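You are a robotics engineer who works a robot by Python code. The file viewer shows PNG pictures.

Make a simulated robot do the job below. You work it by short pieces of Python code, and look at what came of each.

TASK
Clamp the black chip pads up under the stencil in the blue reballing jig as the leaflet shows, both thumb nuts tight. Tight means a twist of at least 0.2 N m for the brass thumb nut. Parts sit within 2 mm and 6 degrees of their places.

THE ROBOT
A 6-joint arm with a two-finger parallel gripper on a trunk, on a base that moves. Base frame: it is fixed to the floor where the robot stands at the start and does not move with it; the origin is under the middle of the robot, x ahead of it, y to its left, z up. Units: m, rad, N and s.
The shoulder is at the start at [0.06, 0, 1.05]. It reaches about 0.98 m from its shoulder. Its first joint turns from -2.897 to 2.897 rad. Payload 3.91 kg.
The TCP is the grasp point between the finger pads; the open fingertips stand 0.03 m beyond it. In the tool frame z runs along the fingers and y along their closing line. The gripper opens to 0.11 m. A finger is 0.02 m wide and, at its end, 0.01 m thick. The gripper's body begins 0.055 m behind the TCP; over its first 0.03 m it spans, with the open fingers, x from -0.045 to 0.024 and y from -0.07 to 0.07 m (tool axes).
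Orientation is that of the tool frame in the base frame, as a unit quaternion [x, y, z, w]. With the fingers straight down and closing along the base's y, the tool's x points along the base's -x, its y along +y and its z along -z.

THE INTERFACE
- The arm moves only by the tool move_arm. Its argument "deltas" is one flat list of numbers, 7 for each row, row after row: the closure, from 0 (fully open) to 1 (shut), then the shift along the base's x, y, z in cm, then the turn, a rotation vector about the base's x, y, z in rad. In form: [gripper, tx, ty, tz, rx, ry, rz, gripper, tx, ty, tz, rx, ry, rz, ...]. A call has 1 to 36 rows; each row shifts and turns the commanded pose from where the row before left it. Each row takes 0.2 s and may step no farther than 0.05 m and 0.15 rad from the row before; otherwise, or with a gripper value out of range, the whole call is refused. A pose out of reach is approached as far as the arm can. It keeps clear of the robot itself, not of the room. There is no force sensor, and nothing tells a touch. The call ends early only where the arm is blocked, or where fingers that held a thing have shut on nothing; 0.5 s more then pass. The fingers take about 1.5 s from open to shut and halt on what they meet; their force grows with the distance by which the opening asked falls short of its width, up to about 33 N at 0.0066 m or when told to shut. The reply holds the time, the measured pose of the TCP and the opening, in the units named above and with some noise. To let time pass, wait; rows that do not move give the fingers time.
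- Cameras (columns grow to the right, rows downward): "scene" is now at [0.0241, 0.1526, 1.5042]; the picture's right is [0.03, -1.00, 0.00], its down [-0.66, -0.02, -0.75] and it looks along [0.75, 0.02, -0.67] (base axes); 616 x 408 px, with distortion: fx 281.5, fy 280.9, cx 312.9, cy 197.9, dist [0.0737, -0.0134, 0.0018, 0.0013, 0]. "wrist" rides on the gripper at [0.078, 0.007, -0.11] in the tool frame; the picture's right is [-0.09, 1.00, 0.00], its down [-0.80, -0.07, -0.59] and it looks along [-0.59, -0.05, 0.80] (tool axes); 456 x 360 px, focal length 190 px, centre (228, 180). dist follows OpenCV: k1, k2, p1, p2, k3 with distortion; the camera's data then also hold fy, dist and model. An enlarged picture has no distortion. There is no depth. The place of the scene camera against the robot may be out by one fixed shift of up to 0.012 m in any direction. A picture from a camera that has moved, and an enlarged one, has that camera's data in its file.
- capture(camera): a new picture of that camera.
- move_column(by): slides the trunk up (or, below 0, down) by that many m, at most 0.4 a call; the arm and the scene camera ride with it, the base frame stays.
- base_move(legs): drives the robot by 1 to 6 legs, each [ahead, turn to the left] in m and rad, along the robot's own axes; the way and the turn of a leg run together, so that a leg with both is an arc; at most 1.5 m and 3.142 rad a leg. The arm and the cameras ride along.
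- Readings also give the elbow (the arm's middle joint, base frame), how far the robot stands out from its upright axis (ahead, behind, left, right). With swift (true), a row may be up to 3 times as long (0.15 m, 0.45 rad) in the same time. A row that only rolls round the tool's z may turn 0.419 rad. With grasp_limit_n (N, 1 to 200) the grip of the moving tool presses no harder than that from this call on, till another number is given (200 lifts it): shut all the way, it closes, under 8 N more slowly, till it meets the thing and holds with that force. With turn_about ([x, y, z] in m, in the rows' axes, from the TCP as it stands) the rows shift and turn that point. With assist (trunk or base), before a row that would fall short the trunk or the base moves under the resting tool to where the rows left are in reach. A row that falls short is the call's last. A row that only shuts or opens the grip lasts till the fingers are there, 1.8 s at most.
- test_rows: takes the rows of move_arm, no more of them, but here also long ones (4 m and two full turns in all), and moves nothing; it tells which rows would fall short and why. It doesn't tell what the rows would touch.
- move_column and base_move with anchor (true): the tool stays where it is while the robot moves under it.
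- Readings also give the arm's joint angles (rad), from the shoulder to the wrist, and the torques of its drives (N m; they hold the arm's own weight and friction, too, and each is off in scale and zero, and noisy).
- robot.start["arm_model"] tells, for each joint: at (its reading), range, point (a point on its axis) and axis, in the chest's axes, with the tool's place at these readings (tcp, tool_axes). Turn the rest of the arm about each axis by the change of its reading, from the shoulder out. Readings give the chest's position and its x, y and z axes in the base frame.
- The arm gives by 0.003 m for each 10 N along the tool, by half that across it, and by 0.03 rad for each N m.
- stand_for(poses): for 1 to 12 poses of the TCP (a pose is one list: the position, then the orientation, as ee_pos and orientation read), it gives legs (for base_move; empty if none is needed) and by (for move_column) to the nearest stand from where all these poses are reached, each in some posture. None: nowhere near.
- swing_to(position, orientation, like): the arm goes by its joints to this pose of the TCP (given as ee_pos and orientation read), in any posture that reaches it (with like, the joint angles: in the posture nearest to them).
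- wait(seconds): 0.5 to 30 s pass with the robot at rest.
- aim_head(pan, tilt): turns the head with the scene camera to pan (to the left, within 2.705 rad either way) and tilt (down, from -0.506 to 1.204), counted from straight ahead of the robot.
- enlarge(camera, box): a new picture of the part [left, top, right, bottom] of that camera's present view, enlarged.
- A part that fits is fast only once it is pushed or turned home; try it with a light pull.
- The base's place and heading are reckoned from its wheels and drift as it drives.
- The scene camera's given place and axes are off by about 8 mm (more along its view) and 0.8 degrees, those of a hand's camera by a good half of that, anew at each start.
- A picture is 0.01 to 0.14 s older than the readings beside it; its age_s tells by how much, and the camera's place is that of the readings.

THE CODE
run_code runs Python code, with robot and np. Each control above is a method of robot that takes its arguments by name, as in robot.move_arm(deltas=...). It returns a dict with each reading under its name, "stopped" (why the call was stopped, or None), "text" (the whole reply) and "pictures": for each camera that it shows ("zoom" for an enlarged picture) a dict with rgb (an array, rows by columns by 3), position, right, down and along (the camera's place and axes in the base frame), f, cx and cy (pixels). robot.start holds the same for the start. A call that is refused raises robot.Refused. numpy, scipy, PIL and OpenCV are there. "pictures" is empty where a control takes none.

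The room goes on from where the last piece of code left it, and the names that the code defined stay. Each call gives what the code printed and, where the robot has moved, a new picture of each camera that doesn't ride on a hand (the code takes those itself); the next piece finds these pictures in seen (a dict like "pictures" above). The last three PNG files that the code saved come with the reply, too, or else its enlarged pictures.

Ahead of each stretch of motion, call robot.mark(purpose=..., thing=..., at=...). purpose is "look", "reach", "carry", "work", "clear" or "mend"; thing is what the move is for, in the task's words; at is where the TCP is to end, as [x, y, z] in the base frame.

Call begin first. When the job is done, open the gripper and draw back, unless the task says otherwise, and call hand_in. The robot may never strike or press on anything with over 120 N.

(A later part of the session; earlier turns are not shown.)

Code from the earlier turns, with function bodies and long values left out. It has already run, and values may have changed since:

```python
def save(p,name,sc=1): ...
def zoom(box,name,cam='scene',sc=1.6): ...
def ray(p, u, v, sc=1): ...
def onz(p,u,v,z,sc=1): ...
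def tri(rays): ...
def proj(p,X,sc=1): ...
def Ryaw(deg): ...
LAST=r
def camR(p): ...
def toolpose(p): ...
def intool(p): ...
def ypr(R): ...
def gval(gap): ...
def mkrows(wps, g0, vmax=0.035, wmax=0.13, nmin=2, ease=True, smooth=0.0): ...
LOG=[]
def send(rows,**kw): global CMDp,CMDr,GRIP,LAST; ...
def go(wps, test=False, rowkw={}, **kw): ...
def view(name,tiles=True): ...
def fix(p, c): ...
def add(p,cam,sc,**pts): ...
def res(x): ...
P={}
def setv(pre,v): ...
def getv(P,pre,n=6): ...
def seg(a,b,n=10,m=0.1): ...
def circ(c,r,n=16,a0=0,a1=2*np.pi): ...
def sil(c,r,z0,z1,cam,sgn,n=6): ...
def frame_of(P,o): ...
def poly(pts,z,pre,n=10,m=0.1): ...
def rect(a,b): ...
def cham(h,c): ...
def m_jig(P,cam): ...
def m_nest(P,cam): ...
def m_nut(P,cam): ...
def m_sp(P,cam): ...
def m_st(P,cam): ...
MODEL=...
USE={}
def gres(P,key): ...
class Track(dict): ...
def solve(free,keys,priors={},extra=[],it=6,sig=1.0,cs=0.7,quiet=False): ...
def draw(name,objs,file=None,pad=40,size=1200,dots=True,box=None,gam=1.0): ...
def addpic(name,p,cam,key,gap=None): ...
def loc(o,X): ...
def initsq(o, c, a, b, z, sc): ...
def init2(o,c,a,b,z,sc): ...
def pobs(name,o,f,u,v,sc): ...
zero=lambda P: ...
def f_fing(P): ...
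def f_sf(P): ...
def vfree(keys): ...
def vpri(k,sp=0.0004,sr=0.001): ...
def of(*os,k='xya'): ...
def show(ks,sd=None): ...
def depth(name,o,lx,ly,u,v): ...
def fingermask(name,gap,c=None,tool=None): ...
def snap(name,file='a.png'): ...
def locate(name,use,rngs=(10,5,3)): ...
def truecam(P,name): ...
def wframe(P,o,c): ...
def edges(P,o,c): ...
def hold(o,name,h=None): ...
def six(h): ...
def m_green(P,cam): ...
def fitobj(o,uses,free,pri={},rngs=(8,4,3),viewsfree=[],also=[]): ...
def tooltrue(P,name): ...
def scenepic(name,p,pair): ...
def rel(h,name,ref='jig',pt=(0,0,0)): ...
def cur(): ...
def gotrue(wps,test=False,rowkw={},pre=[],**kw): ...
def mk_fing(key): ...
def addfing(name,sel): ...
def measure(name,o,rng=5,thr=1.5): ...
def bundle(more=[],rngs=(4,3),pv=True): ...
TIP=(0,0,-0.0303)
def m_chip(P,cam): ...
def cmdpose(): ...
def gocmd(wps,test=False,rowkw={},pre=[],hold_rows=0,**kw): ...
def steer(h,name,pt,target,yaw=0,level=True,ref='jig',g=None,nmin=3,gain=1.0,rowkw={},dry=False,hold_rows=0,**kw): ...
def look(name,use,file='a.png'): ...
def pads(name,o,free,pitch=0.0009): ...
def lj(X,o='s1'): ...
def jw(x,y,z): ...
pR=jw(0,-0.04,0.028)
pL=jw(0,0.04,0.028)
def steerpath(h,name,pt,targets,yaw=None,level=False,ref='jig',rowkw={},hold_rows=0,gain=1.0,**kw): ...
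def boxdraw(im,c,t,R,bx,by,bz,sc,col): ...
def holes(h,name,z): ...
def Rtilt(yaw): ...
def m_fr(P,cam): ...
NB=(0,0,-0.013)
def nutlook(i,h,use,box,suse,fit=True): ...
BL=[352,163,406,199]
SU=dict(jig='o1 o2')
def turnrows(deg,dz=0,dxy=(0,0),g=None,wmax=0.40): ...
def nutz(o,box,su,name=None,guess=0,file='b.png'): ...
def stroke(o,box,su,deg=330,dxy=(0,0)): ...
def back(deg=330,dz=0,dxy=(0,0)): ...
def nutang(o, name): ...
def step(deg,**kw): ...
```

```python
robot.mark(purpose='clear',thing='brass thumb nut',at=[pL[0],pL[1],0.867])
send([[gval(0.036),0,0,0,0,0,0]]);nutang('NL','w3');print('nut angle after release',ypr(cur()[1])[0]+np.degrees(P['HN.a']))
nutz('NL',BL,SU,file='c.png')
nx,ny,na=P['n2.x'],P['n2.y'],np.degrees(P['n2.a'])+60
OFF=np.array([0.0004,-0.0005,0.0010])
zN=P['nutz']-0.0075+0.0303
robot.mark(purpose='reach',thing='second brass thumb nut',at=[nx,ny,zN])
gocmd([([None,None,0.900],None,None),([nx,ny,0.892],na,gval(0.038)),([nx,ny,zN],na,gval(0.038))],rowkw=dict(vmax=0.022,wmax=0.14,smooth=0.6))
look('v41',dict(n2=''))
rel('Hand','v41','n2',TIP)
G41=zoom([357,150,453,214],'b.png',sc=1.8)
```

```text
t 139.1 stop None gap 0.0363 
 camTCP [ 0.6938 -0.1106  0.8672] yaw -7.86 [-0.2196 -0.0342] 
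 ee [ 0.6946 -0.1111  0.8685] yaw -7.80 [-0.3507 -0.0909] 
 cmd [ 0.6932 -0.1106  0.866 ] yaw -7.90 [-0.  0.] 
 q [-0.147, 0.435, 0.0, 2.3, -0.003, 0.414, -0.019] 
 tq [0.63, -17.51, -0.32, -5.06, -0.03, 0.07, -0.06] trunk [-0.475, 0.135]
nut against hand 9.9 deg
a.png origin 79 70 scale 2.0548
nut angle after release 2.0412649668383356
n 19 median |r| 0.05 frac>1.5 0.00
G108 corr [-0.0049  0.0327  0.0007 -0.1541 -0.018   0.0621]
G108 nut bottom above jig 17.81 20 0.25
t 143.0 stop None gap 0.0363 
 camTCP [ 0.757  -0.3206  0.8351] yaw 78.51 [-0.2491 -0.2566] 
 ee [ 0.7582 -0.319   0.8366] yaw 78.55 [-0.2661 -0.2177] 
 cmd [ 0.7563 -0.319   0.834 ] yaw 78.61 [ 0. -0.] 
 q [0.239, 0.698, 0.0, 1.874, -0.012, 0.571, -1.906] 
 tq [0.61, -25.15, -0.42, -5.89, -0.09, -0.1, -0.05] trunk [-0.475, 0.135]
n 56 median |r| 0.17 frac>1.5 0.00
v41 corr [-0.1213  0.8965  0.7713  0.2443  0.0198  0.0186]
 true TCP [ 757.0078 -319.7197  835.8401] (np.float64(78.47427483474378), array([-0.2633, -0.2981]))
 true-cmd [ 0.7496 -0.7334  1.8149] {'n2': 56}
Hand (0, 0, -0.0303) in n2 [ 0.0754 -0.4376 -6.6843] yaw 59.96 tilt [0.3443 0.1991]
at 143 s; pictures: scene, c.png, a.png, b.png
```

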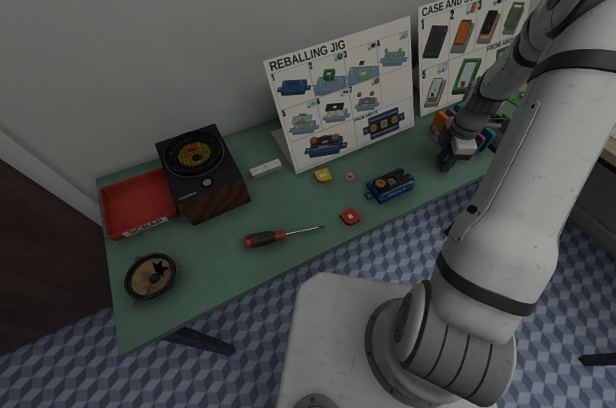

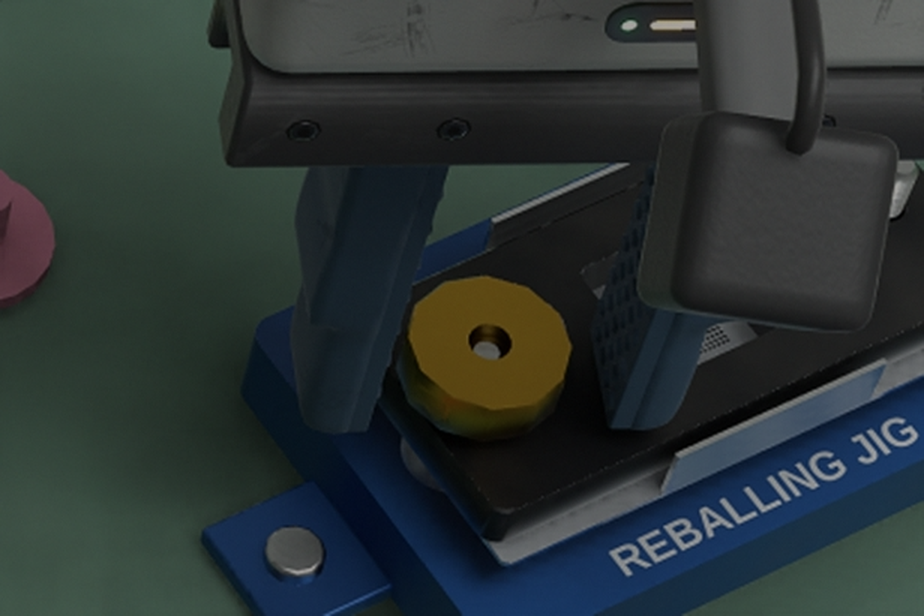

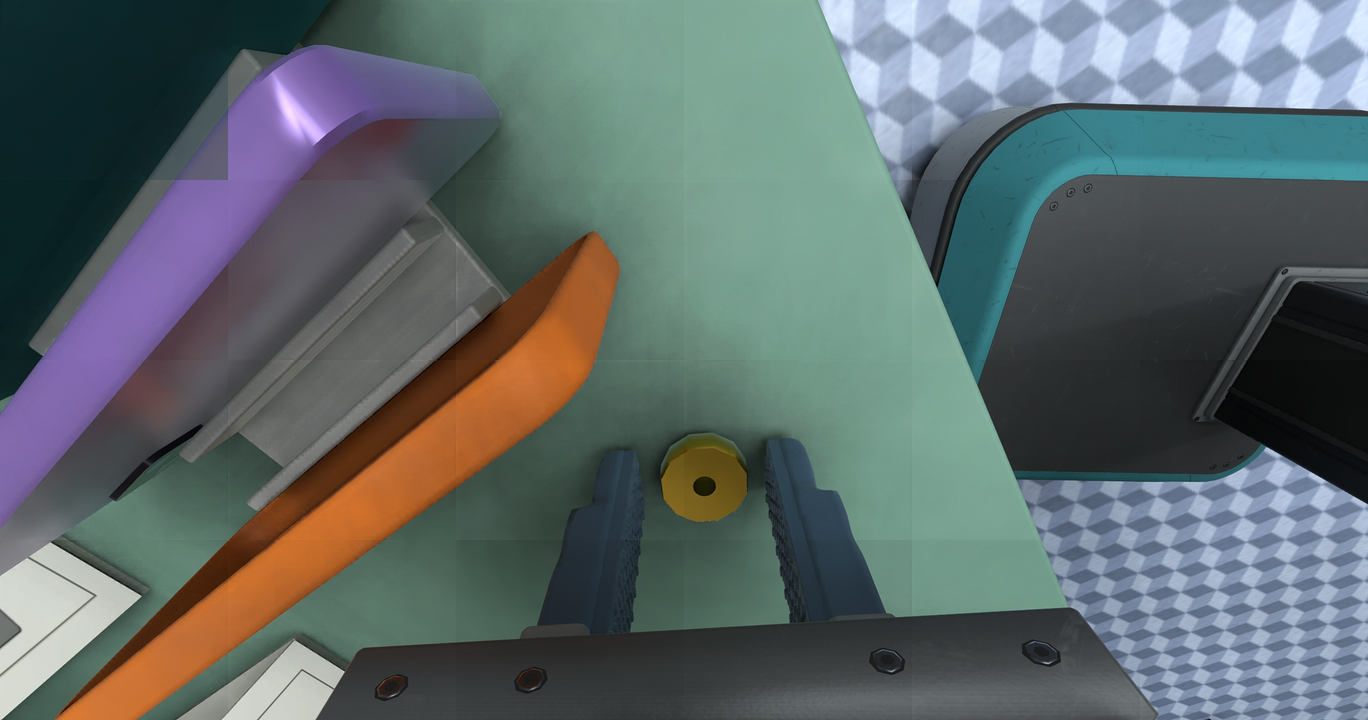

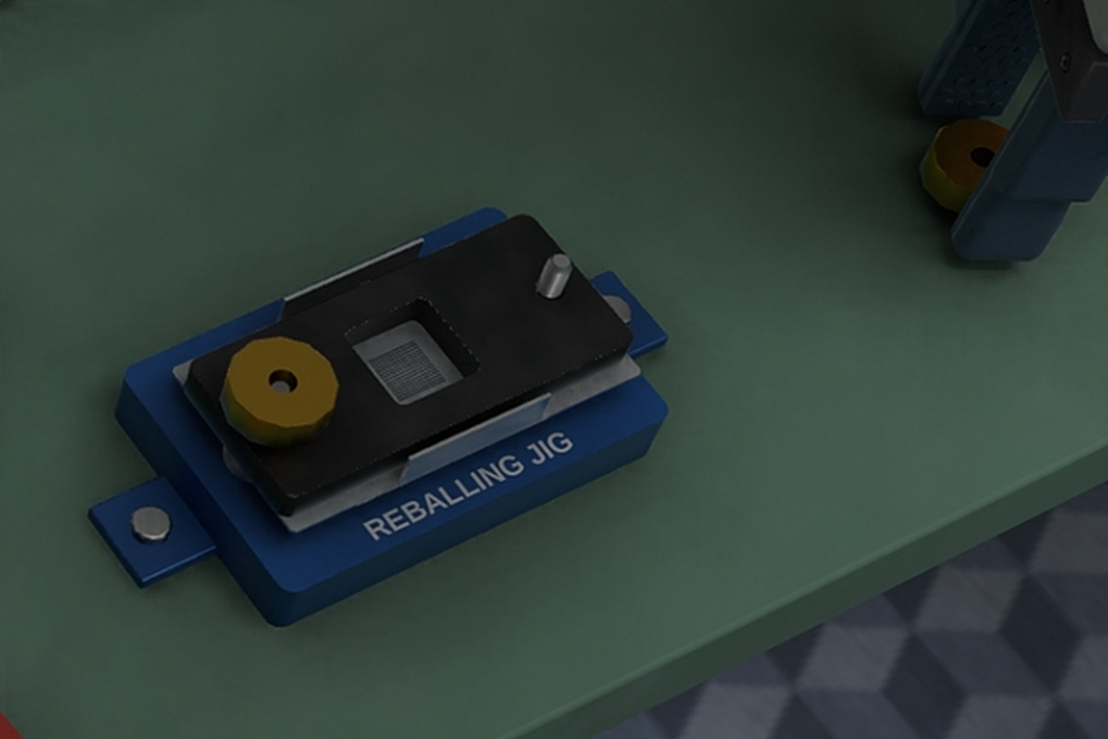

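```python
hold('n2','v41');P['Hn2.y']=0
send([[1,0,0,0,0,0,0]],grasp_limit_n=25)
OFF=np.array([0.0004,-0.0008,0.0015])
robot.mark(purpose='carry',thing='second brass thumb nut',at=[pR[0],pR[1],0.873])
BR=[372,158,426,194];SUR=dict(jig='o2 o1')
if 0.022<LAST['finger_gap']<0.027:
    gocmd([([None,None,0.870],na+3,1),([0.745,-0.28,0.897],na+28,1),([pR[0],pR[1],0.897],146,1),([pR[0],pR[1],0.8822],146,1)],rowkw=dict(vmax=0.022,wmax=0.14,smooth=0.5),hold_rows=2)
    look('v42',dict(jig='o0 o3',pk='h',NL='h'))
    G42=zoom(BR,'b.png',sc=1.6);scenepic('G42',G42,'v42');locate('G42',SUR,rngs=(4,3))
    fitobj('Hn2',dict(v42='h',G42='h'),['Hn2.x','Hn2.y','Hn2.z'],rngs=(10,6,3,2));rel('Hn2','v42','jig',NB)
```

```text
Hn2.x=0.30  Hn2.y=0.31  Hn2.z=-23.61  Hn2.a=-59.96  Hn2.rx=-0.20  Hn2.ry=-0.34
t 144.0 stop None gap 0.0242 
 camTCP [ 0.7574 -0.3207  0.8347] yaw 78.50 [-0.2884 -0.2429] 
 ee [ 0.7585 -0.3191  0.8362] yaw 78.55 [-0.2661 -0.2177] 
 cmd [ 0.7563 -0.319   0.834 ] yaw 78.61 [ 0. -0.] 
 q [0.239, 0.698, 0.0, 1.873, -0.012, 0.572, -1.904] 
 tq [0.54, -23.81, -0.4, -6.44, -0.08, -0.04, -0.06] trunk [-0.475, 0.135]
t 147.1 stop None gap 0.0242 
 camTCP [ 0.7201 -0.188   0.8835] yaw 146.07 [0.1317 0.3161] 
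 ee [ 0.7211 -0.187   0.8835] yaw 146.17 [0.1763 0.1859] 
 cmd [ 0.7194 -0.1866  0.8807] yaw 146.10 [ 0. -0.] 
 q [0.021, 0.461, 0.0, 2.166, 0.009, 0.511, -2.887] 
 tq [0.4, -18.95, -0.29, -6.23, -0.09, -0.13, -0.04] trunk [-0.475, 0.135]
n 52 median |r| 0.40 frac>1.5 0.10
v42 corr [-1.1017  0.007   0.2068 -1.3274 -0.1468 -4.7444]
 true TCP [ 719.0707 -187.9138  883.7405] (np.float64(145.7658791028536), array([0.1286, 0.1838]))
 true-cmd [-0.3431 -1.36    3.0405] {'jig': 28, 'pk': 24, 'NL': 0}
n 9 median |r| 0.03 frac>1.5 0.00
G42 corr [ 0.006  -0.0013 -0.0014  0.0048  0.0328  0.0113]
n 29 median |r| 0.29 frac>1.5 0.10
Hn2.x=0.48(0.07)  Hn2.y=-0.00(0.05)  Hn2.z=-23.62(0.11)
Hn2 (0, 0, -0.013) in jig [ -1.067  -39.7289  31.9251] yaw 67.07 tilt [-0.1316 -0.5274]
at 147 s; pictures: scene, a.png, b.png
```

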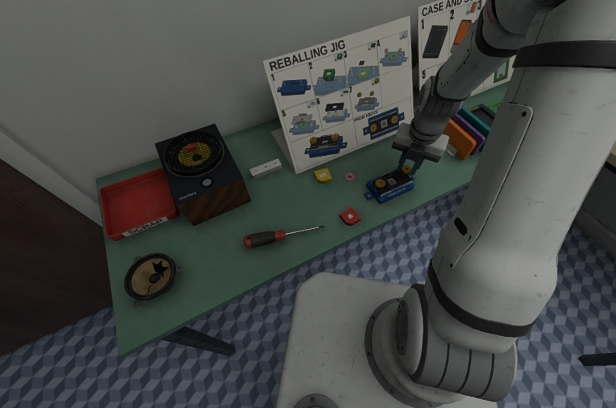

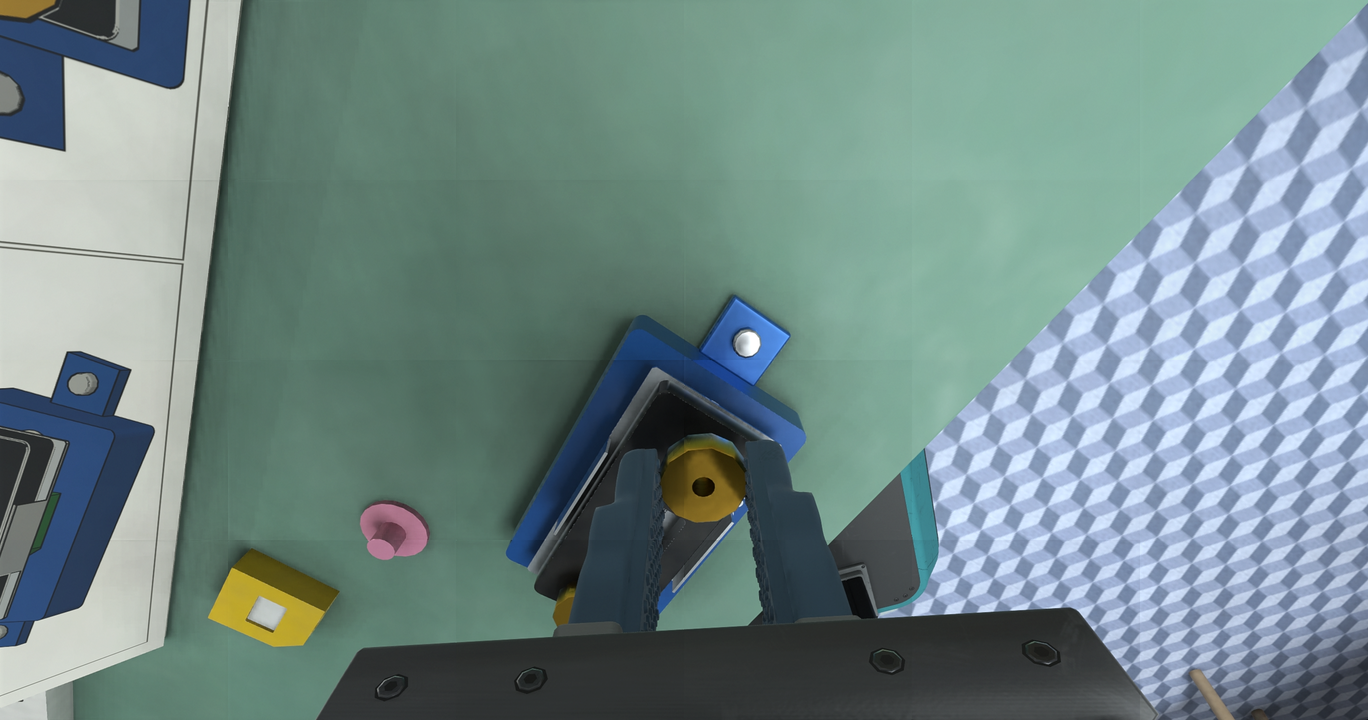

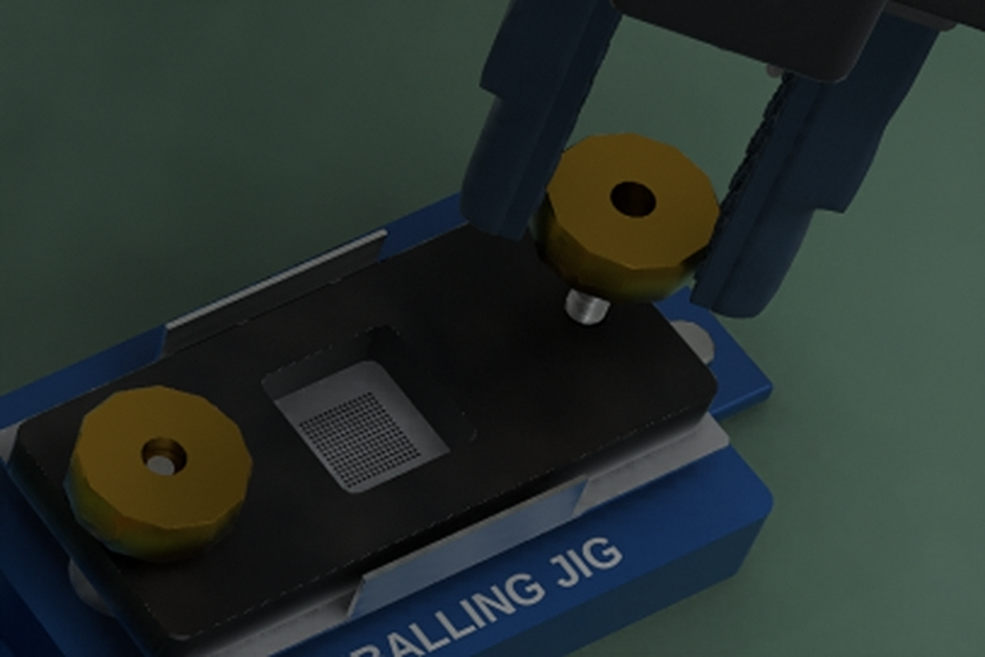

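```python
LM5=dict(jig='o0 o3',pk='h',yellow='o');USE.pop(('v42','NL'),None)
setv('v42#',np.array([0,0.7,-1.2,0,0,0])/1000);locate('v42',LM5,rngs=(12,8,5,3,2))
BR=[362,156,422,196];SUR=dict(jig='o2 o1',NL='h')
G42=zoom(BR,'b.png',sc=1.6);scenepic('G42',G42,'v42');setv('G42#',np.zeros(6));locate('G42',SUR,rngs=(4,3))
nutang('NR','w4');P['Hn2.a']=P['HN.a'];P['Hn2.rx']=P['Hn2.ry']=0
fitobj('Hn2',dict(v42='h',G42='h'),['Hn2.x','Hn2.y','Hn2.z'],rngs=(10,6,3,2))
fitobj('Hn2',dict(v42='',G42=''),six('Hn2'),rngs=(4,3,2));rel('Hn2','v42','jig',NB)
print((tooltrue(P,'v42')[0]-cmdpose()[0])*1000)
draw('v42',['Hn2','jig','yellow','pk'],'a.png',gam=0.7);draw('G42',['Hn2','NL'],'b.png',size=900,gam=0.7,pad=60);
```

```text
n 82 median |r| 0.43 frac>1.5 0.11
v42 corr [-1.0589  0.093   0.1265 -1.9379  0.0839 -2.839 ]
 true TCP [ 719.1133 -187.8277  883.6601] (np.float64(145.87505393951616), array([0.1148, 0.1491]))
n 39 median |r| 0.15 frac>1.5 0.00
G42 corr [ 0.0202  0.0059  0.0243  0.0002  0.0371 -0.0472]
nut against hand 1.3 deg
a.png origin 78 56 scale 2.0478
n 30 median |r| 0.41 frac>1.5 0.13
Hn2.x=0.44(0.08)  Hn2.y=-0.00(0.05)  Hn2.z=-23.54(0.12)
n 73 median |r| 0.30 frac>1.5 0.11
Hn2.x=0.52(0.04)  Hn2.y=0.01(0.04)  Hn2.z=-23.61(0.07)  Hn2.a=0.70(1.36)  Hn2.rx=0.23(0.62)  Hn2.ry=-0.27(0.32)
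Hn2 (0, 0, -0.013) in jig [ -1.1154 -39.7261  31.8528] yaw 127.84 tilt [ 0.1925 -0.1762]
[-0.3006 -1.274   2.9601]
a.png origin 380 566 scale 0.9600
b.png origin 86 37 scale 1.8634
at 147 s; pictures: a.png, b.png
```

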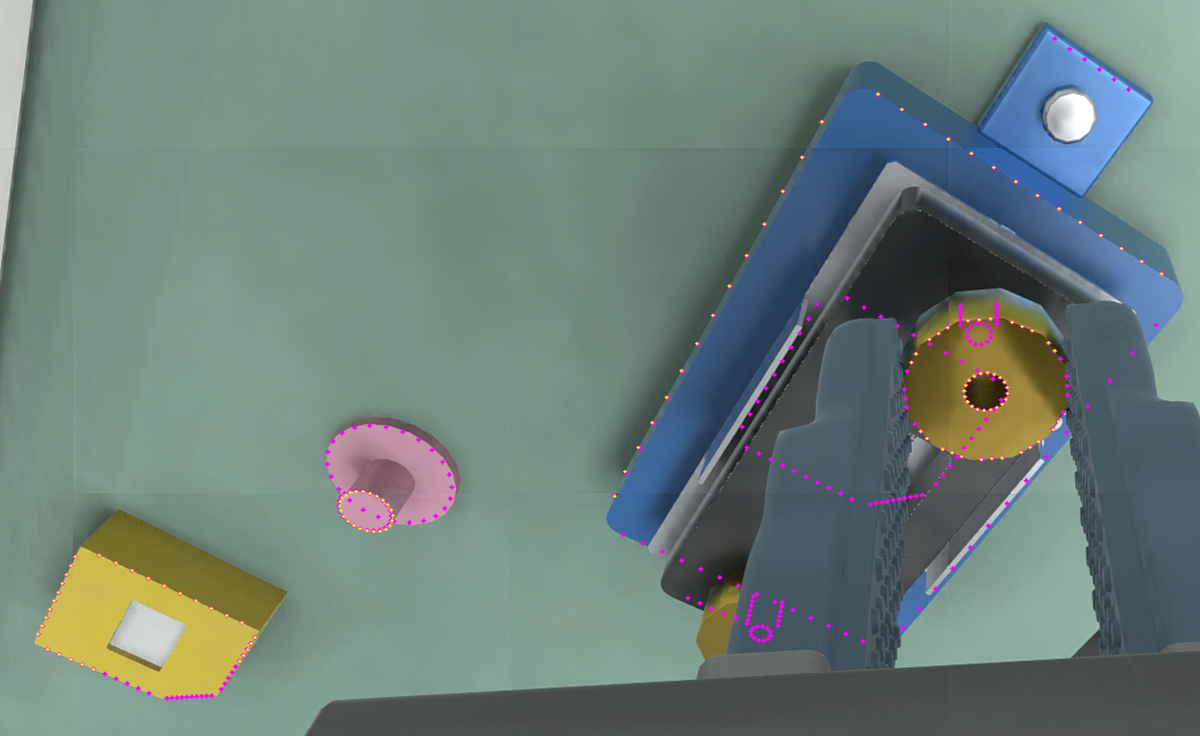

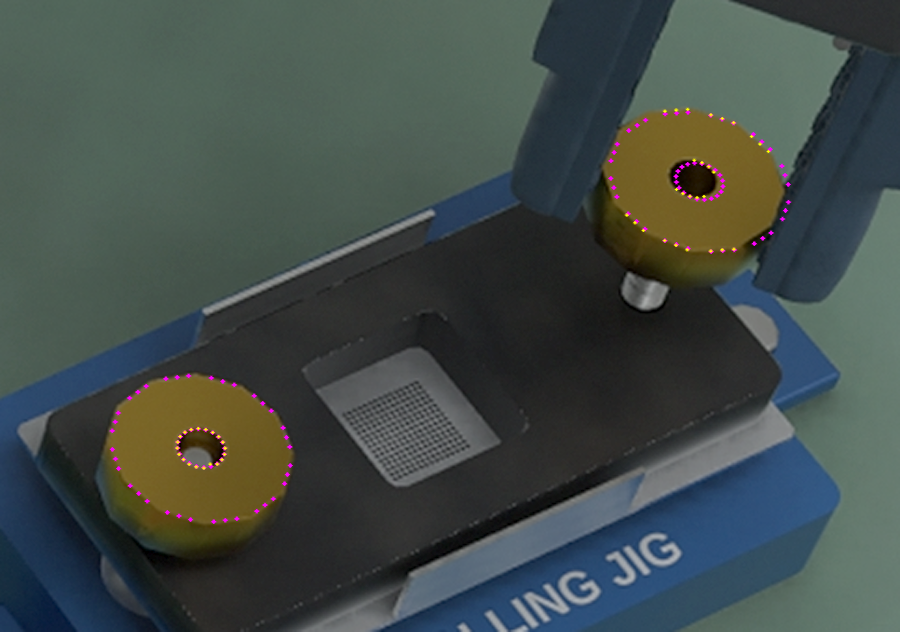

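```python
def m_jig2(P,cam):
    E=m_jig(P,cam);E.update(poly(rect(P['jb'],P['ja']),-0.016,'b',14,0.08));return E
MODEL['jig']=m_jig2
LM5=dict(jig='b0 o3',pk='h',yellow='o')
setv('v42#',np.array([0,0.7,-1.2,0,0,0])/1000);locate('v42',LM5,rngs=(12,8,5,3,2))
P['Hn2.z']=-0.0225;P['Hn2.x']=0
fitobj('Hn2',dict(v42='h',G42='h'),['Hn2.x','Hn2.y','Hn2.z'],rngs=(10,6,3,2))
fitobj('Hn2',dict(v42='',G42=''),six('Hn2'),rngs=(4,3,2),viewsfree=['v42'],also=[('v42',o) for o in LM5]);rel('Hn2','v42','jig',NB)
print((tooltrue(P,'v42')[0]-cmdpose()[0])*1000)
draw('G42',['Hn2','NL'],'b.png',size=900,gam=0.7,pad=60);
```

```text
n 82 median |r| 0.08 frac>1.5 0.00
v42 corr [-0.2085  0.5518 -0.7309 -0.6034 -0.3356  1.5411]
 true TCP [ 719.9633 -187.3688  882.8029] (np.float64(146.12599052128806), array([0.1378, 0.2261]))
n 40 median |r| 0.18 frac>1.5 0.00
Hn2.x=0.32(0.05)  Hn2.y=0.00(0.04)  Hn2.z=-23.35(0.08)
n 173 median |r| 0.12 frac>1.5 0.00
Hn2.x=0.37(0.13)  Hn2.y=0.02(0.04)  Hn2.z=-23.34(0.21)  Hn2.a=0.63(1.27)  Hn2.rx=0.10(0.52)  Hn2.ry=-0.08(0.32)
Hn2 (0, 0, -0.013) in jig [  0.0106 -39.6668  31.2351] yaw 128.03 tilt [-0.0636 -0.1847]
[ 0.5675 -0.805   2.0731]
b.png origin 86 35 scale 1.8789
at 147 s; pictures: b.png
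```

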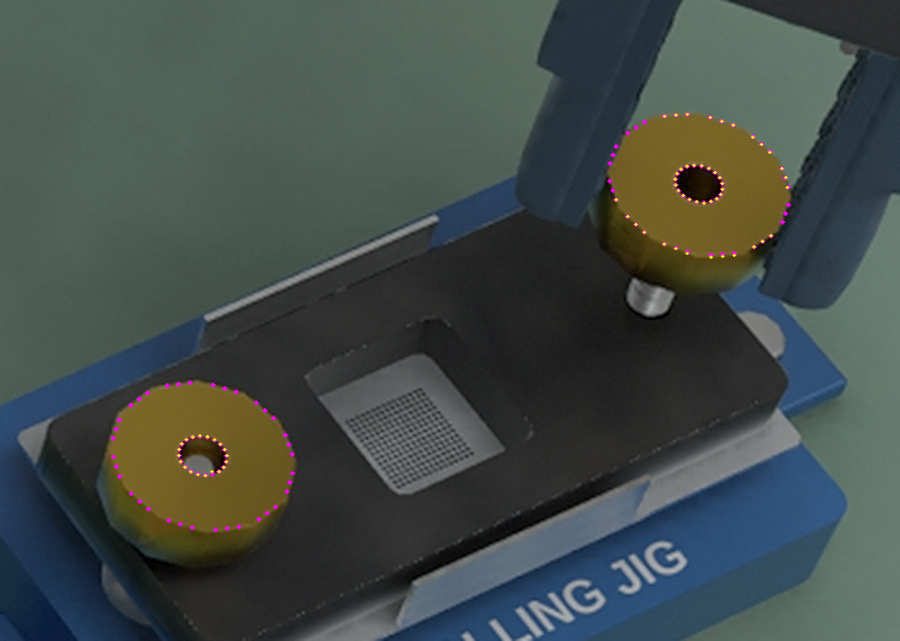

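```python
steerpath('Hn2','v42',NB,[((0.0,-0.03995,0.0285),2),((0.0,-0.03995,0.0208),5)])
nutlook(43,'Hn2',LM5,BR,SUR)
```

```text
steer [ 0.0809 -0.2716 -2.7351] [-0.  0.  0.]
steer [  0.0809  -0.2716 -10.4351] [-0.  0.  0.]
t 148.8 stop None gap 0.0233 
 camTCP [ 0.7202 -0.1876  0.8729] yaw 146.15 [ 0.0788 -0.1501] 
 ee [ 0.7202 -0.1883  0.8735] yaw 146.17 [ 0.0763 -0.1429] 
 cmd [ 0.7195 -0.1868  0.8703] yaw 146.10 [ 0. -0.] 
 q [0.019, 0.482, 0.0, 2.168, -0.005, 0.49, -2.871] 
 tq [0.43, -17.94, -0.36, -5.87, -0.23, -0.22, -0.04] trunk [-0.475, 0.135]
n 76 median |r| 0.09 frac>1.5 0.00
v43 corr [ 0.0588 -0.0918  0.7412 -0.038  -0.2919  0.57  ]
 true TCP [ 720.2653 -187.5866  873.6289] (np.float64(146.14479851554808), array([ 0.0826, -0.2079]))
 true-cmd [ 0.7706 -0.7612  3.3641] {'jig': 28, 'pk': 24, 'yellow': 24}
n 39 median |r| 0.14 frac>1.5 0.03
G43 corr [-0.0122  0.024   0.0322 -0.0928 -0.1533 -0.0723]
n 85 median |r| 0.22 frac>1.5 0.00
Hn2.x=0.69(0.03)  Hn2.y=0.00(0.04)  Hn2.z=-23.55(0.05)  Hn2.a=7.87(1.27)
Hn2 (0, 0, -0.013) in jig [ -0.0876 -39.9641  21.8755] yaw 135.28 tilt [0.1195 0.2185]
a.png origin 1242 819 scale 1.8182
at 149 s; pictures: scene, b.png, a.png
```

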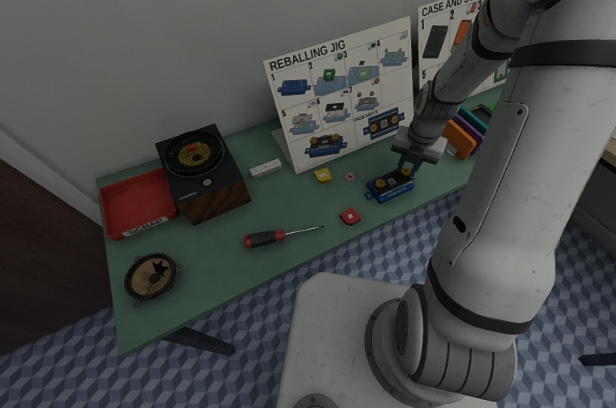

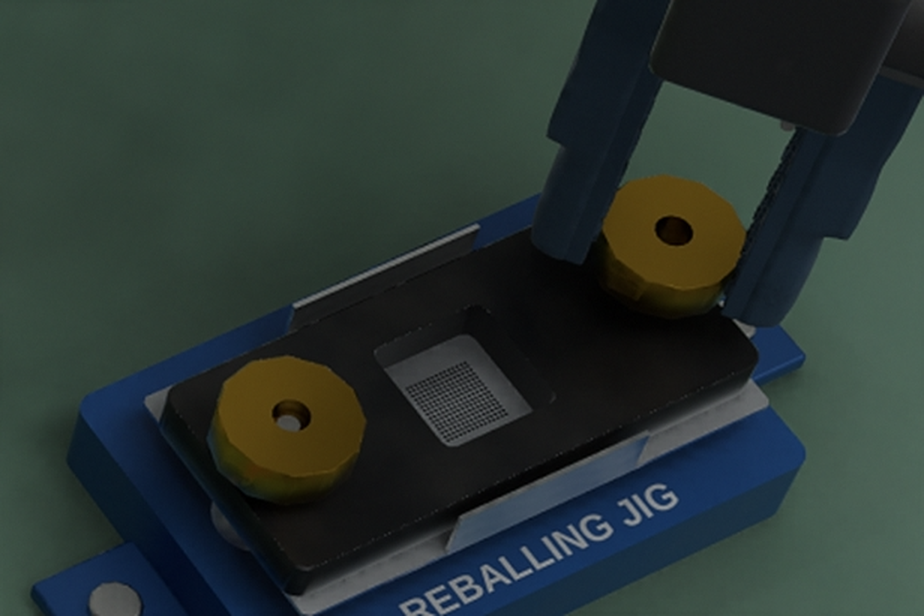

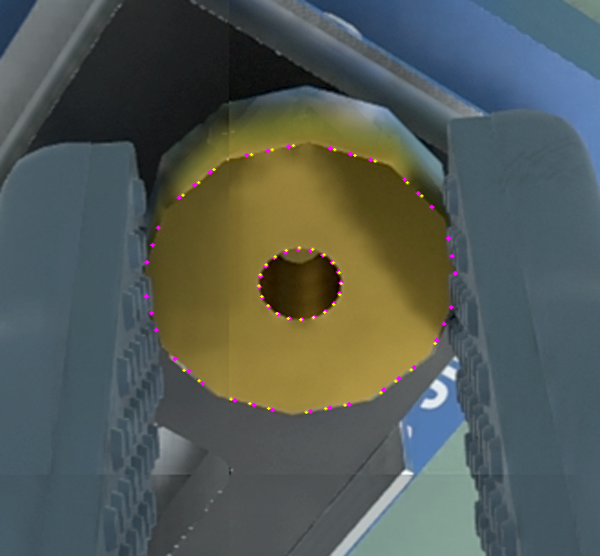

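```python
robot.mark(purpose='work',thing='second brass thumb nut',at=[pR[0],pR[1],0.868])
b0=nutz('NR',BR,SUR,'G43')
r=send(turnrows(-330,dz=-0.0004,dxy=(-0.0003,0.0002)))
b=nutz('NR',BR,SUR,guess=-0.0005)
```

```text
G43 nut bottom above jig 21.86 20 0.17
t 152.4 stop None gap 0.0233 
 camTCP [ 0.7194 -0.1874  0.871 ] yaw 176.42 [0.0534 0.1128] 
 ee [ 0.7218 -0.1875  0.873 ] yaw 176.45 [ 0.1109 -0.118 ] 
 cmd [ 0.7192 -0.1866  0.8699] yaw 176.10 [ 0. -0.] 
 q [0.021, 0.485, 0.0, 2.166, 0.003, 0.489, 2.873] 
 tq [0.92, -18.0, -0.38, -5.23, 0.11, -0.27, -0.03] trunk [-0.475, 0.135]
n 39 median |r| 0.10 frac>1.5 0.03
G109 corr [ 0.039   0.0301  0.0278 -0.1029  0.1005 -0.0713]
G109 nut bottom above jig 20.98 20 0.18
at 152 s; pictures: scene, b.png
```

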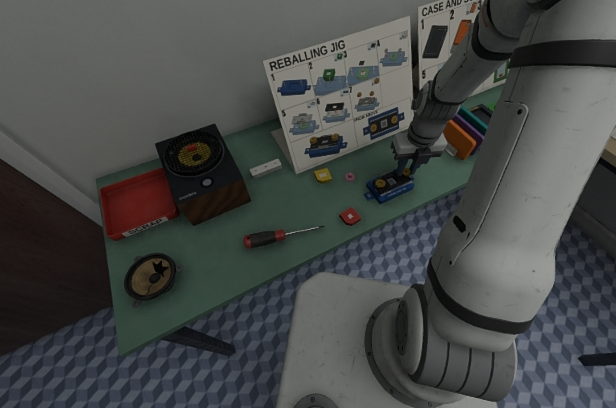

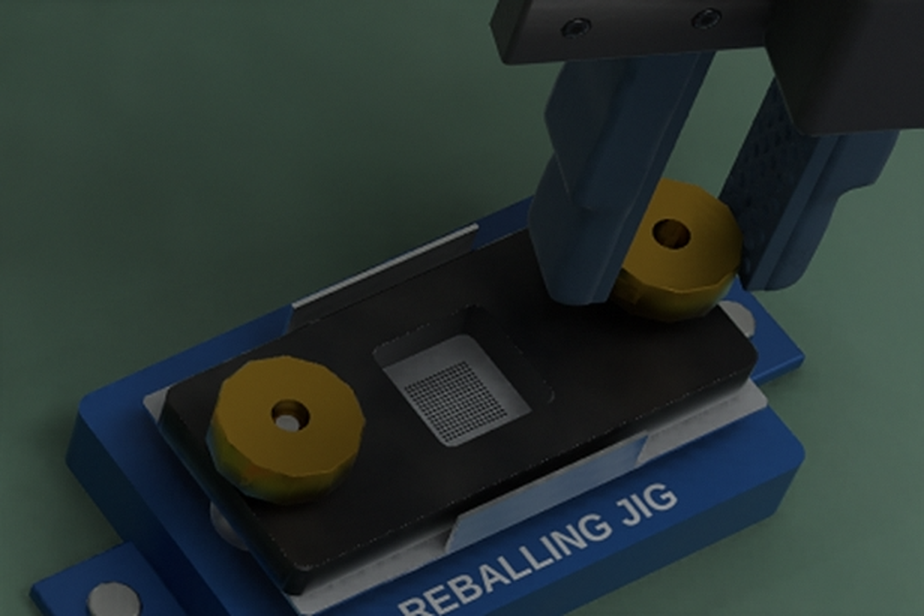

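```python
for i in range(3):
    back(dz=-0.0002 if i==0 else 0)
    r,b=stroke('NR',BR,SUR)
    if r['stopped'] or r['joint torques'][6]+0.095>0.13: break
nutang('NR','w5')
```

```text
t 156.7 stop None gap 0.0333 
 camTCP [ 0.72   -0.1865  0.8719] yaw 146.40 [-0.1023 -0.128 ] 
 ee [ 0.7207 -0.1881  0.8717] yaw 146.39 [-0.0994 -0.3292] 
 cmd [ 0.7192 -0.1866  0.8697] yaw 146.10 [ 0. -0.] 
 q [0.019, 0.487, 0.0, 2.168, -0.007, 0.487, -2.875] 
 tq [0.95, -19.12, -0.34, -5.82, 0.03, 0.02, -0.04] trunk [-0.475, 0.135]
t 161.4 stop None gap 0.0235 
 camTCP [ 0.7173 -0.187   0.8702] yaw 175.97 [-0.1204  0.1604] 
 ee [ 0.7194 -0.186   0.8705] yaw 175.99 [-0.1106  0.1186] 
 cmd [ 0.7192 -0.1866  0.8687] yaw 176.10 [ 0. -0.] 
 q [0.021, 0.489, 0.0, 2.169, 0.003, 0.485, 2.882] 
 tq [0.16, -19.9, -0.29, -7.79, -0.06, -0.87, -0.08] trunk [-0.475, 0.135]
n 39 median |r| 0.09 frac>1.5 0.00
G110 corr [ 0.0125 -0.0054  0.0225  0.0472  0.0007 -0.0635]
G110 nut bottom above jig 20.18 20 0.15
t 165.4 stop None gap 0.0334 
 camTCP [ 0.7208 -0.1874  0.8687] yaw 146.51 [-0.2068 -0.1539] 
 ee [ 0.7206 -0.1875  0.8716] yaw 146.54 [-0.1757 -0.1864] 
 cmd [ 0.7192 -0.1866  0.8687] yaw 146.10 [ 0. -0.] 
 q [0.017, 0.49, 0.0, 2.164, -0.01, 0.487, -2.871] 
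 tq [0.83, -19.12, -0.28, -5.71, 0.03, 0.02, -0.05] trunk [-0.475, 0.135]
t 170.1 stop None gap 0.0233 
 camTCP [ 0.7192 -0.1874  0.8695] yaw 176.11 [0.0044 0.0923] 
 ee [ 0.7187 -0.1869  0.8706] yaw 176.10 [-0.1107  0.1185] 
 cmd [ 0.7192 -0.1866  0.8678] yaw 176.10 [ 0. -0.] 
 q [0.021, 0.49, 0.0, 2.169, 0.003, 0.483, 2.88] 
 tq [0.22, -20.49, -0.36, -6.97, 0.18, -1.04, -0.16] trunk [-0.475, 0.135]
n 39 median |r| 0.17 frac>1.5 0.03
G111 corr [-0.0039 -0.0011  0.0365  0.0337 -0.1029 -0.1083]
G111 nut bottom above jig 19.23 20 0.19
t 174.1 stop None gap 0.0336 
 camTCP [ 0.7198 -0.1875  0.8691] yaw 146.35 [-0.1665 -0.3282] 
 ee [ 0.721  -0.187   0.8696] yaw 146.39 [-0.176  -0.1863] 
 cmd [ 0.7192 -0.1866  0.8678] yaw 146.10 [ 0. -0.] 
 q [0.017, 0.492, 0.0, 2.166, -0.012, 0.483, -2.868] 
 tq [0.97, -19.06, -0.37, -5.79, 0.04, 0.0, 0.0] trunk [-0.475, 0.135]
t 178.3 stop None gap 0.0246 
 camTCP [ 0.7198 -0.1871  0.8688] yaw 176.38 [-0.0424  0.0665] 
 ee [ 0.7205 -0.187   0.8692] yaw 176.45 [-0.0035 -0.1145] 
 cmd [ 0.7192 -0.1866  0.8669] yaw 176.10 [ 0. -0.] 
 q [0.021, 0.492, 0.0, 2.168, 0.003, 0.482, 2.875] 
 tq [0.38, -19.03, -0.41, -5.91, -0.07, -0.03, -0.08] trunk [-0.475, 0.135]
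n 39 median |r| 0.17 frac>1.5 0.03
G112 corr [ 0.0173  0.0244  0.0247 -0.1039 -0.0028 -0.0772]
G112 nut bottom above jig 18.26 20 0.23
nut against hand 11.9 deg
a.png origin 78 60 scale 2.0478
at 178 s; pictures: scene, b.png, a.png
```

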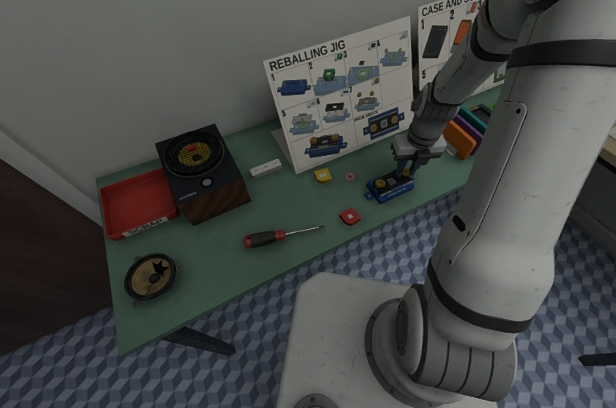

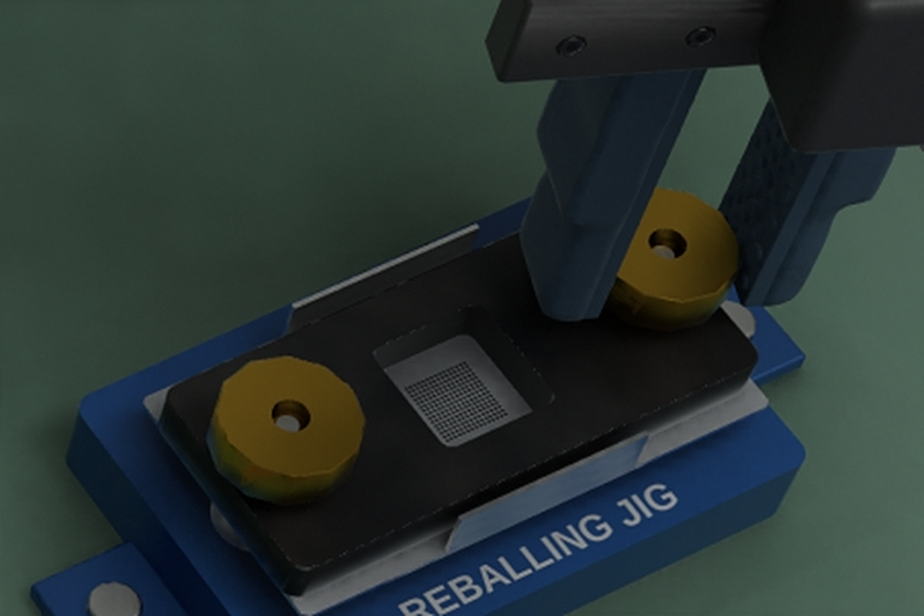

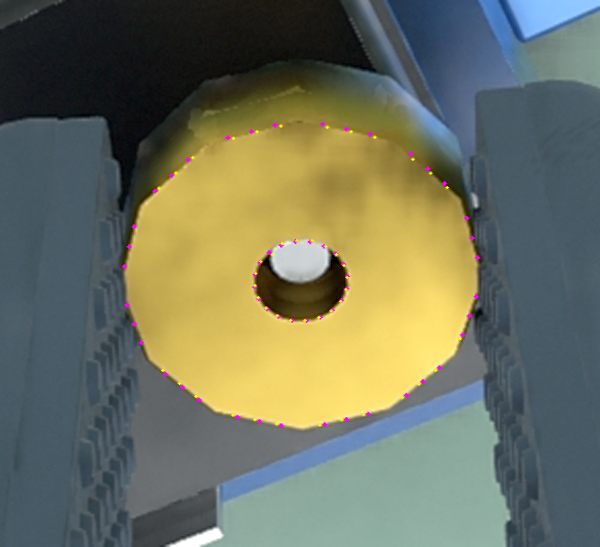

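```python
back(278)
r=send([[1,0,0,0,0,0,0]]+turnrows(-120,dz=-0.0004,g=1),grasp_limit_n=200);nutang('NR','w2');a0=np.degrees(P['HN.a'])
for i in range(7):
    if r['stopped'] or r['joint torques'][6]+0.09>0.30 or abs(np.degrees(P['HN.a'])-a0)>5: break
    r=step(12)
```

```text
t 182.1 stop None gap 0.0333 
 camTCP [ 0.7199 -0.1858  0.8698] yaw 94.38 [-0.1247  0.0209] 
 ee [ 0.721  -0.1872  0.8696] yaw 94.37 [-0.0778 -0.084 ] 
 cmd [ 0.7192 -0.1866  0.8669] yaw 94.10 [-0. -0.] 
 q [0.019, 0.492, 0.0, 2.166, -0.003, 0.485, -1.969] 
 tq [0.87, -20.26, -0.36, -5.59, 0.03, 0.04, -0.09] trunk [-0.475, 0.135]
t 184.6 stop None gap 0.0247 
 camTCP [ 0.7189 -0.187   0.8683] yaw -26.02 [-0.0552  0.2758] 
 ee [ 0.7201 -0.1868  0.87  ] yaw -26.13 [-0.0598  0.2492] 
 cmd [ 0.7192 -0.1866  0.8665] yaw -25.90 [-0.  0.] 
 q [0.021, 0.494, 0.0, 2.166, 0.007, 0.485, 0.12] 
 tq [0.4, -19.55, -0.37, -7.41, 0.02, -0.58, -0.14] trunk [-0.475, 0.135]
nut against hand 1.0 deg
a.png origin 78 60 scale 2.0478
t 185.5 stop None gap 0.0247 
 camTCP [ 0.7189 -0.1873  0.868 ] yaw -38.18 [-0.2651  0.2982] 
 ee [ 0.7202 -0.1868  0.87  ] yaw -37.92 [-0.2506  0.3284] 
 cmd [ 0.7192 -0.1866  0.8665] yaw -37.90 [-0.  0.] 
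 q [0.021, 0.494, 0.0, 2.166, 0.009, 0.487, 0.328] 
 tq [0.46, -19.41, -0.36, -7.46, -0.02, -0.57, -0.13] trunk [-0.475, 0.135]
nut against hand 3.3 deg
a.png origin 78 60 scale 2.0478
>>> tq7 -0.13  gap 0.0247  nut angle -34.9  lag -0.28
t 186.5 stop None gap 0.0247 
 camTCP [ 0.7198 -0.1867  0.8683] yaw -50.00 [-0.1109  0.1294] 
 ee [ 0.7202 -0.1867  0.8699] yaw -50.05 [-0.2077  0.097 ] 
 cmd [ 0.7192 -0.1866  0.8665] yaw -49.90 [-0.  0.] 
 q [0.021, 0.494, 0.0, 2.168, 0.003, 0.483, 0.543] 
 tq [0.21, -19.56, -0.41, -7.4, 0.09, -0.62, -0.16] trunk [-0.475, 0.135]
nut against hand 4.2 deg
a.png origin 78 60 scale 2.0478
>>> tq7 -0.16  gap 0.0247  nut angle -45.8  lag -0.10
t 187.4 stop None gap 0.025 
 camTCP [ 0.7193 -0.1863  0.8688] yaw -61.52 [-0.2342  0.2134] 
 ee [ 0.7204 -0.1867  0.8699] yaw -61.49 [-0.237   0.2744] 
 cmd [ 0.7192 -0.1866  0.8665] yaw -61.90 [-0.  0.] 
 q [0.021, 0.496, 0.0, 2.164, 0.007, 0.487, 0.74] 
 tq [0.48, -19.63, -0.33, -7.45, 0.18, -0.67, 0.03] trunk [-0.475, 0.135]
nut against hand 2.0 deg
a.png origin 78 60 scale 2.0478
>>> tq7 0.03  gap 0.0250  nut angle -59.5  lag 0.38
t 188.4 stop None gap 0.0245 
 camTCP [ 0.7197 -0.1873  0.8685] yaw -73.67 [0.085 0.189] 
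 ee [ 0.7204 -0.1871  0.8699] yaw -73.74 [0.1375 0.1833] 
 cmd [ 0.7192 -0.1866  0.8665] yaw -73.90 [-0.  0.] 
 q [0.023, 0.494, 0.0, 2.168, 0.01, 0.48, 0.948] 
 tq [0.55, -18.96, -0.26, -5.85, 0.23, -0.02, -0.02] trunk [-0.475, 0.135]
nut against hand 9.1 deg
a.png origin 78 57 scale 2.0478
>>> tq7 -0.02  gap 0.0245  nut angle -64.5  lag 0.23
at 188 s; pictures: scene, a.png
```

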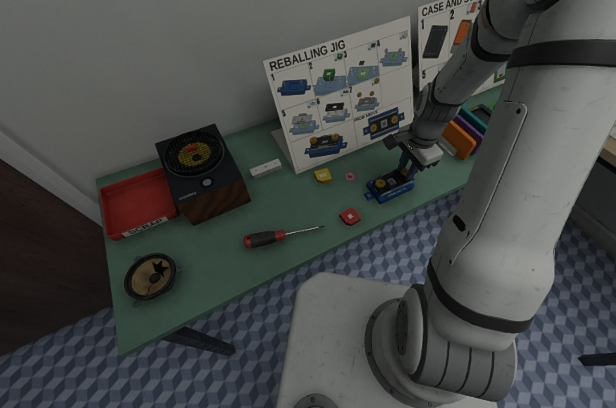

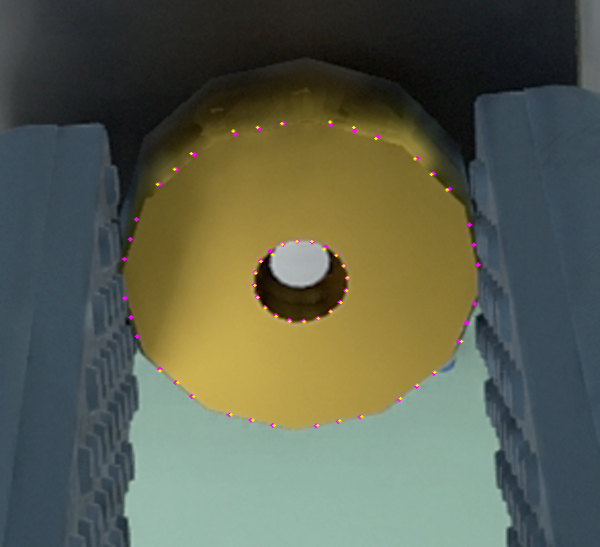

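```python
for i in range(3):
    r=step(10)
    if r['stopped'] or r['joint torques'][6]+0.09>0.30: break
```

```text
t 189.2 stop None gap 0.0233 
 camTCP [ 0.7203 -0.1883  0.8672] yaw -83.97 [0.0476 0.2352] 
 ee [ 0.7204 -0.1872  0.8698] yaw -83.84 [0.1531 0.1706] 
 cmd [ 0.7192 -0.1866  0.8665] yaw -83.90 [0. 0.] 
 q [0.023, 0.494, 0.0, 2.168, 0.009, 0.482, 1.127] 
 tq [0.51, -18.98, -0.39, -5.72, -0.05, -0.05, -0.11] trunk [-0.475, 0.135]
nut against hand -11.7 deg
a.png origin 78 56 scale 2.0478
>>> tq7 -0.11  gap 0.0233  nut angle -95.7  lag -0.07
t 189.8 stop None gap 0.0233 
 camTCP [ 0.7194 -0.1879  0.8693] yaw -93.03 [-0.1971  0.1269] 
 ee [ 0.7227 -0.1878  0.8674] yaw -93.08 [-0.3196  0.1707] 
 cmd [ 0.7192 -0.1866  0.8665] yaw -93.90 [0. 0.] 
 q [0.023, 0.496, 0.0, 2.164, 0.007, 0.485, 1.29] 
 tq [0.34, -19.23, -0.37, -7.06, 0.26, -0.49, 0.12] trunk [-0.475, 0.135]
nut against hand -8.0 deg
a.png origin 78 55 scale 2.0478
>>> tq7 0.12  gap 0.0233  nut angle -101.0  lag 0.87
t 190.7 stop None gap 0.0233 
 camTCP [ 0.7192 -0.188   0.8686] yaw -103.29 [-0.057   0.1782] 
 ee [ 0.7225 -0.1878  0.8673] yaw -103.24 [-0.0525  0.2508] 
 cmd [ 0.7192 -0.1866  0.8665] yaw -103.90 [0. 0.] 
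 q [0.023, 0.494, 0.0, 2.168, 0.009, 0.482, 1.464] 
 tq [0.88, -20.33, -0.32, -6.92, 0.44, -0.7, 0.28] trunk [-0.475, 0.135]
nut against hand -5.8 deg
a.png origin 78 54 scale 2.0478
>>> tq7 0.28  gap 0.0233  nut angle -109.1  lag 0.61
at 191 s; pictures: scene, a.png
```

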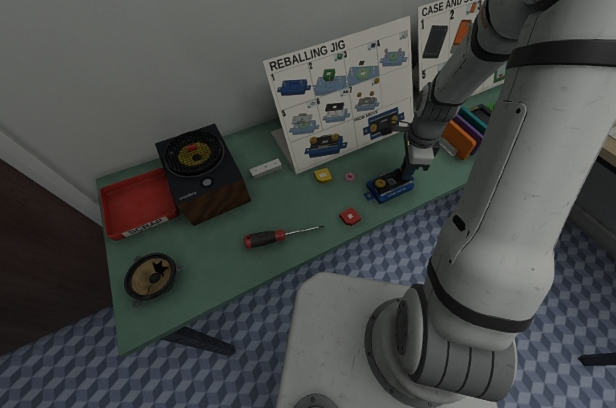

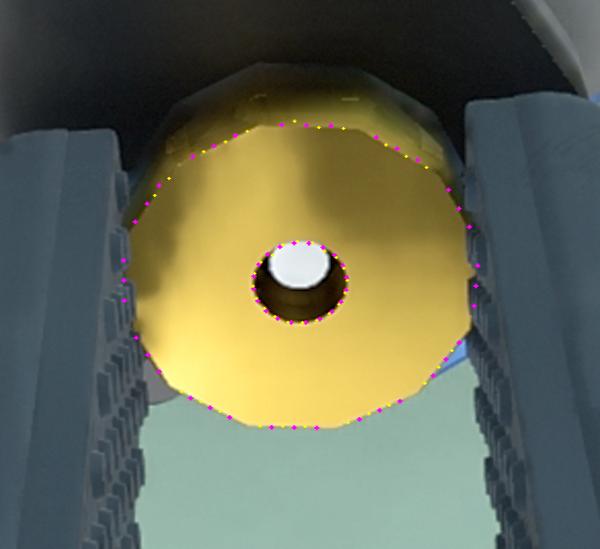

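```python
robot.mark(purpose='clear',thing='second brass thumb nut',at=[0.69,-0.225,0.99])
send([[gval(0.040),0,0,0,0,0,0]]);nutang('NR','w6');print('nut angle after release',ypr(cur()[1])[0]+np.degrees(P['HN.a']))
gocmd([([None,None,0.915],None,gval(0.05)),([0.69,-0.225,0.99],None,0)],rowkw=dict(vmax=0.025,smooth=0.8),hold_rows=1)
look('v44',dict(jig='o2 b1',pk='h',yellow='o',red='o',NL='h'),None)
BA=[357,160,423,204]
nutz('NR',BA,SUR,guess=-0.0004);nutz('NL',BA,SU)
draw('v44',['jig'],'a.png',dots=False,pad=60,gam=0.8,size=1000);
```

```text
t 191.4 stop None gap 0.0404 
 camTCP [ 0.7211 -0.1886  0.8686] yaw -103.65 [-0.0803  0.1725] 
 ee [ 0.7224 -0.1891  0.8686] yaw -103.65 [-0.0323  0.412 ] 
 cmd [ 0.7192 -0.1866  0.8665] yaw -103.90 [0. 0.] 
 q [0.023, 0.496, 0.0, 2.164, 0.009, 0.483, 1.473] 
 tq [0.67, -20.25, -0.33, -5.03, 0.0, -0.11, -0.05] trunk [-0.475, 0.135]
nut against hand -6.2 deg
a.png origin 70 57 scale 2.0478
nut angle after release -109.80884611458181
t 193.5 stop None gap 0.11 
 camTCP [ 0.6908 -0.2267  0.9903] yaw -103.82 [-0.074   0.3241] 
 ee [ 0.692  -0.2262  0.9906] yaw -103.65 [-0.1224  0.3411] 
 cmd [ 0.6896 -0.2242  0.9885] yaw -103.90 [0. 0.] 
 q [0.133, 0.229, 0.0, 2.133, 0.007, 0.785, 1.367] 
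 tq [0.32, -15.17, -0.4, -7.93, -0.12, -0.03, -0.05] trunk [-0.475, 0.135]
n 37 median |r| 0.09 frac>1.5 0.03
v44 corr [-0.5011  1.1931 -0.6308  0.1133 -0.0407  0.7102]
 true TCP [ 690.2181 -225.4932  989.6845] (np.float64(-103.8133175794011), array([-0.0845,  0.275 ]))
 true-cmd [ 0.6181 -1.2932  1.1845] {'jig': 17, 'pk': 0, 'yellow': 0, 'red': 0, 'NL': 20}
n 48 median |r| 0.08 frac>1.5 0.00
G113 corr [ 0.0151  0.0639  0.0105 -0.2861  0.0219  0.0643]
G113 nut bottom above jig 17.68 20 0.21
n 28 median |r| 0.04 frac>1.5 0.00
G114 corr [ 0.0031  0.0607 -0.0016 -0.2805  0.021   0.0829]
G114 nut bottom above jig 17.78 20 0.18
a.png origin 1005 0 scale 1.4771
at 194 s; pictures: scene, b.png, a.png
```

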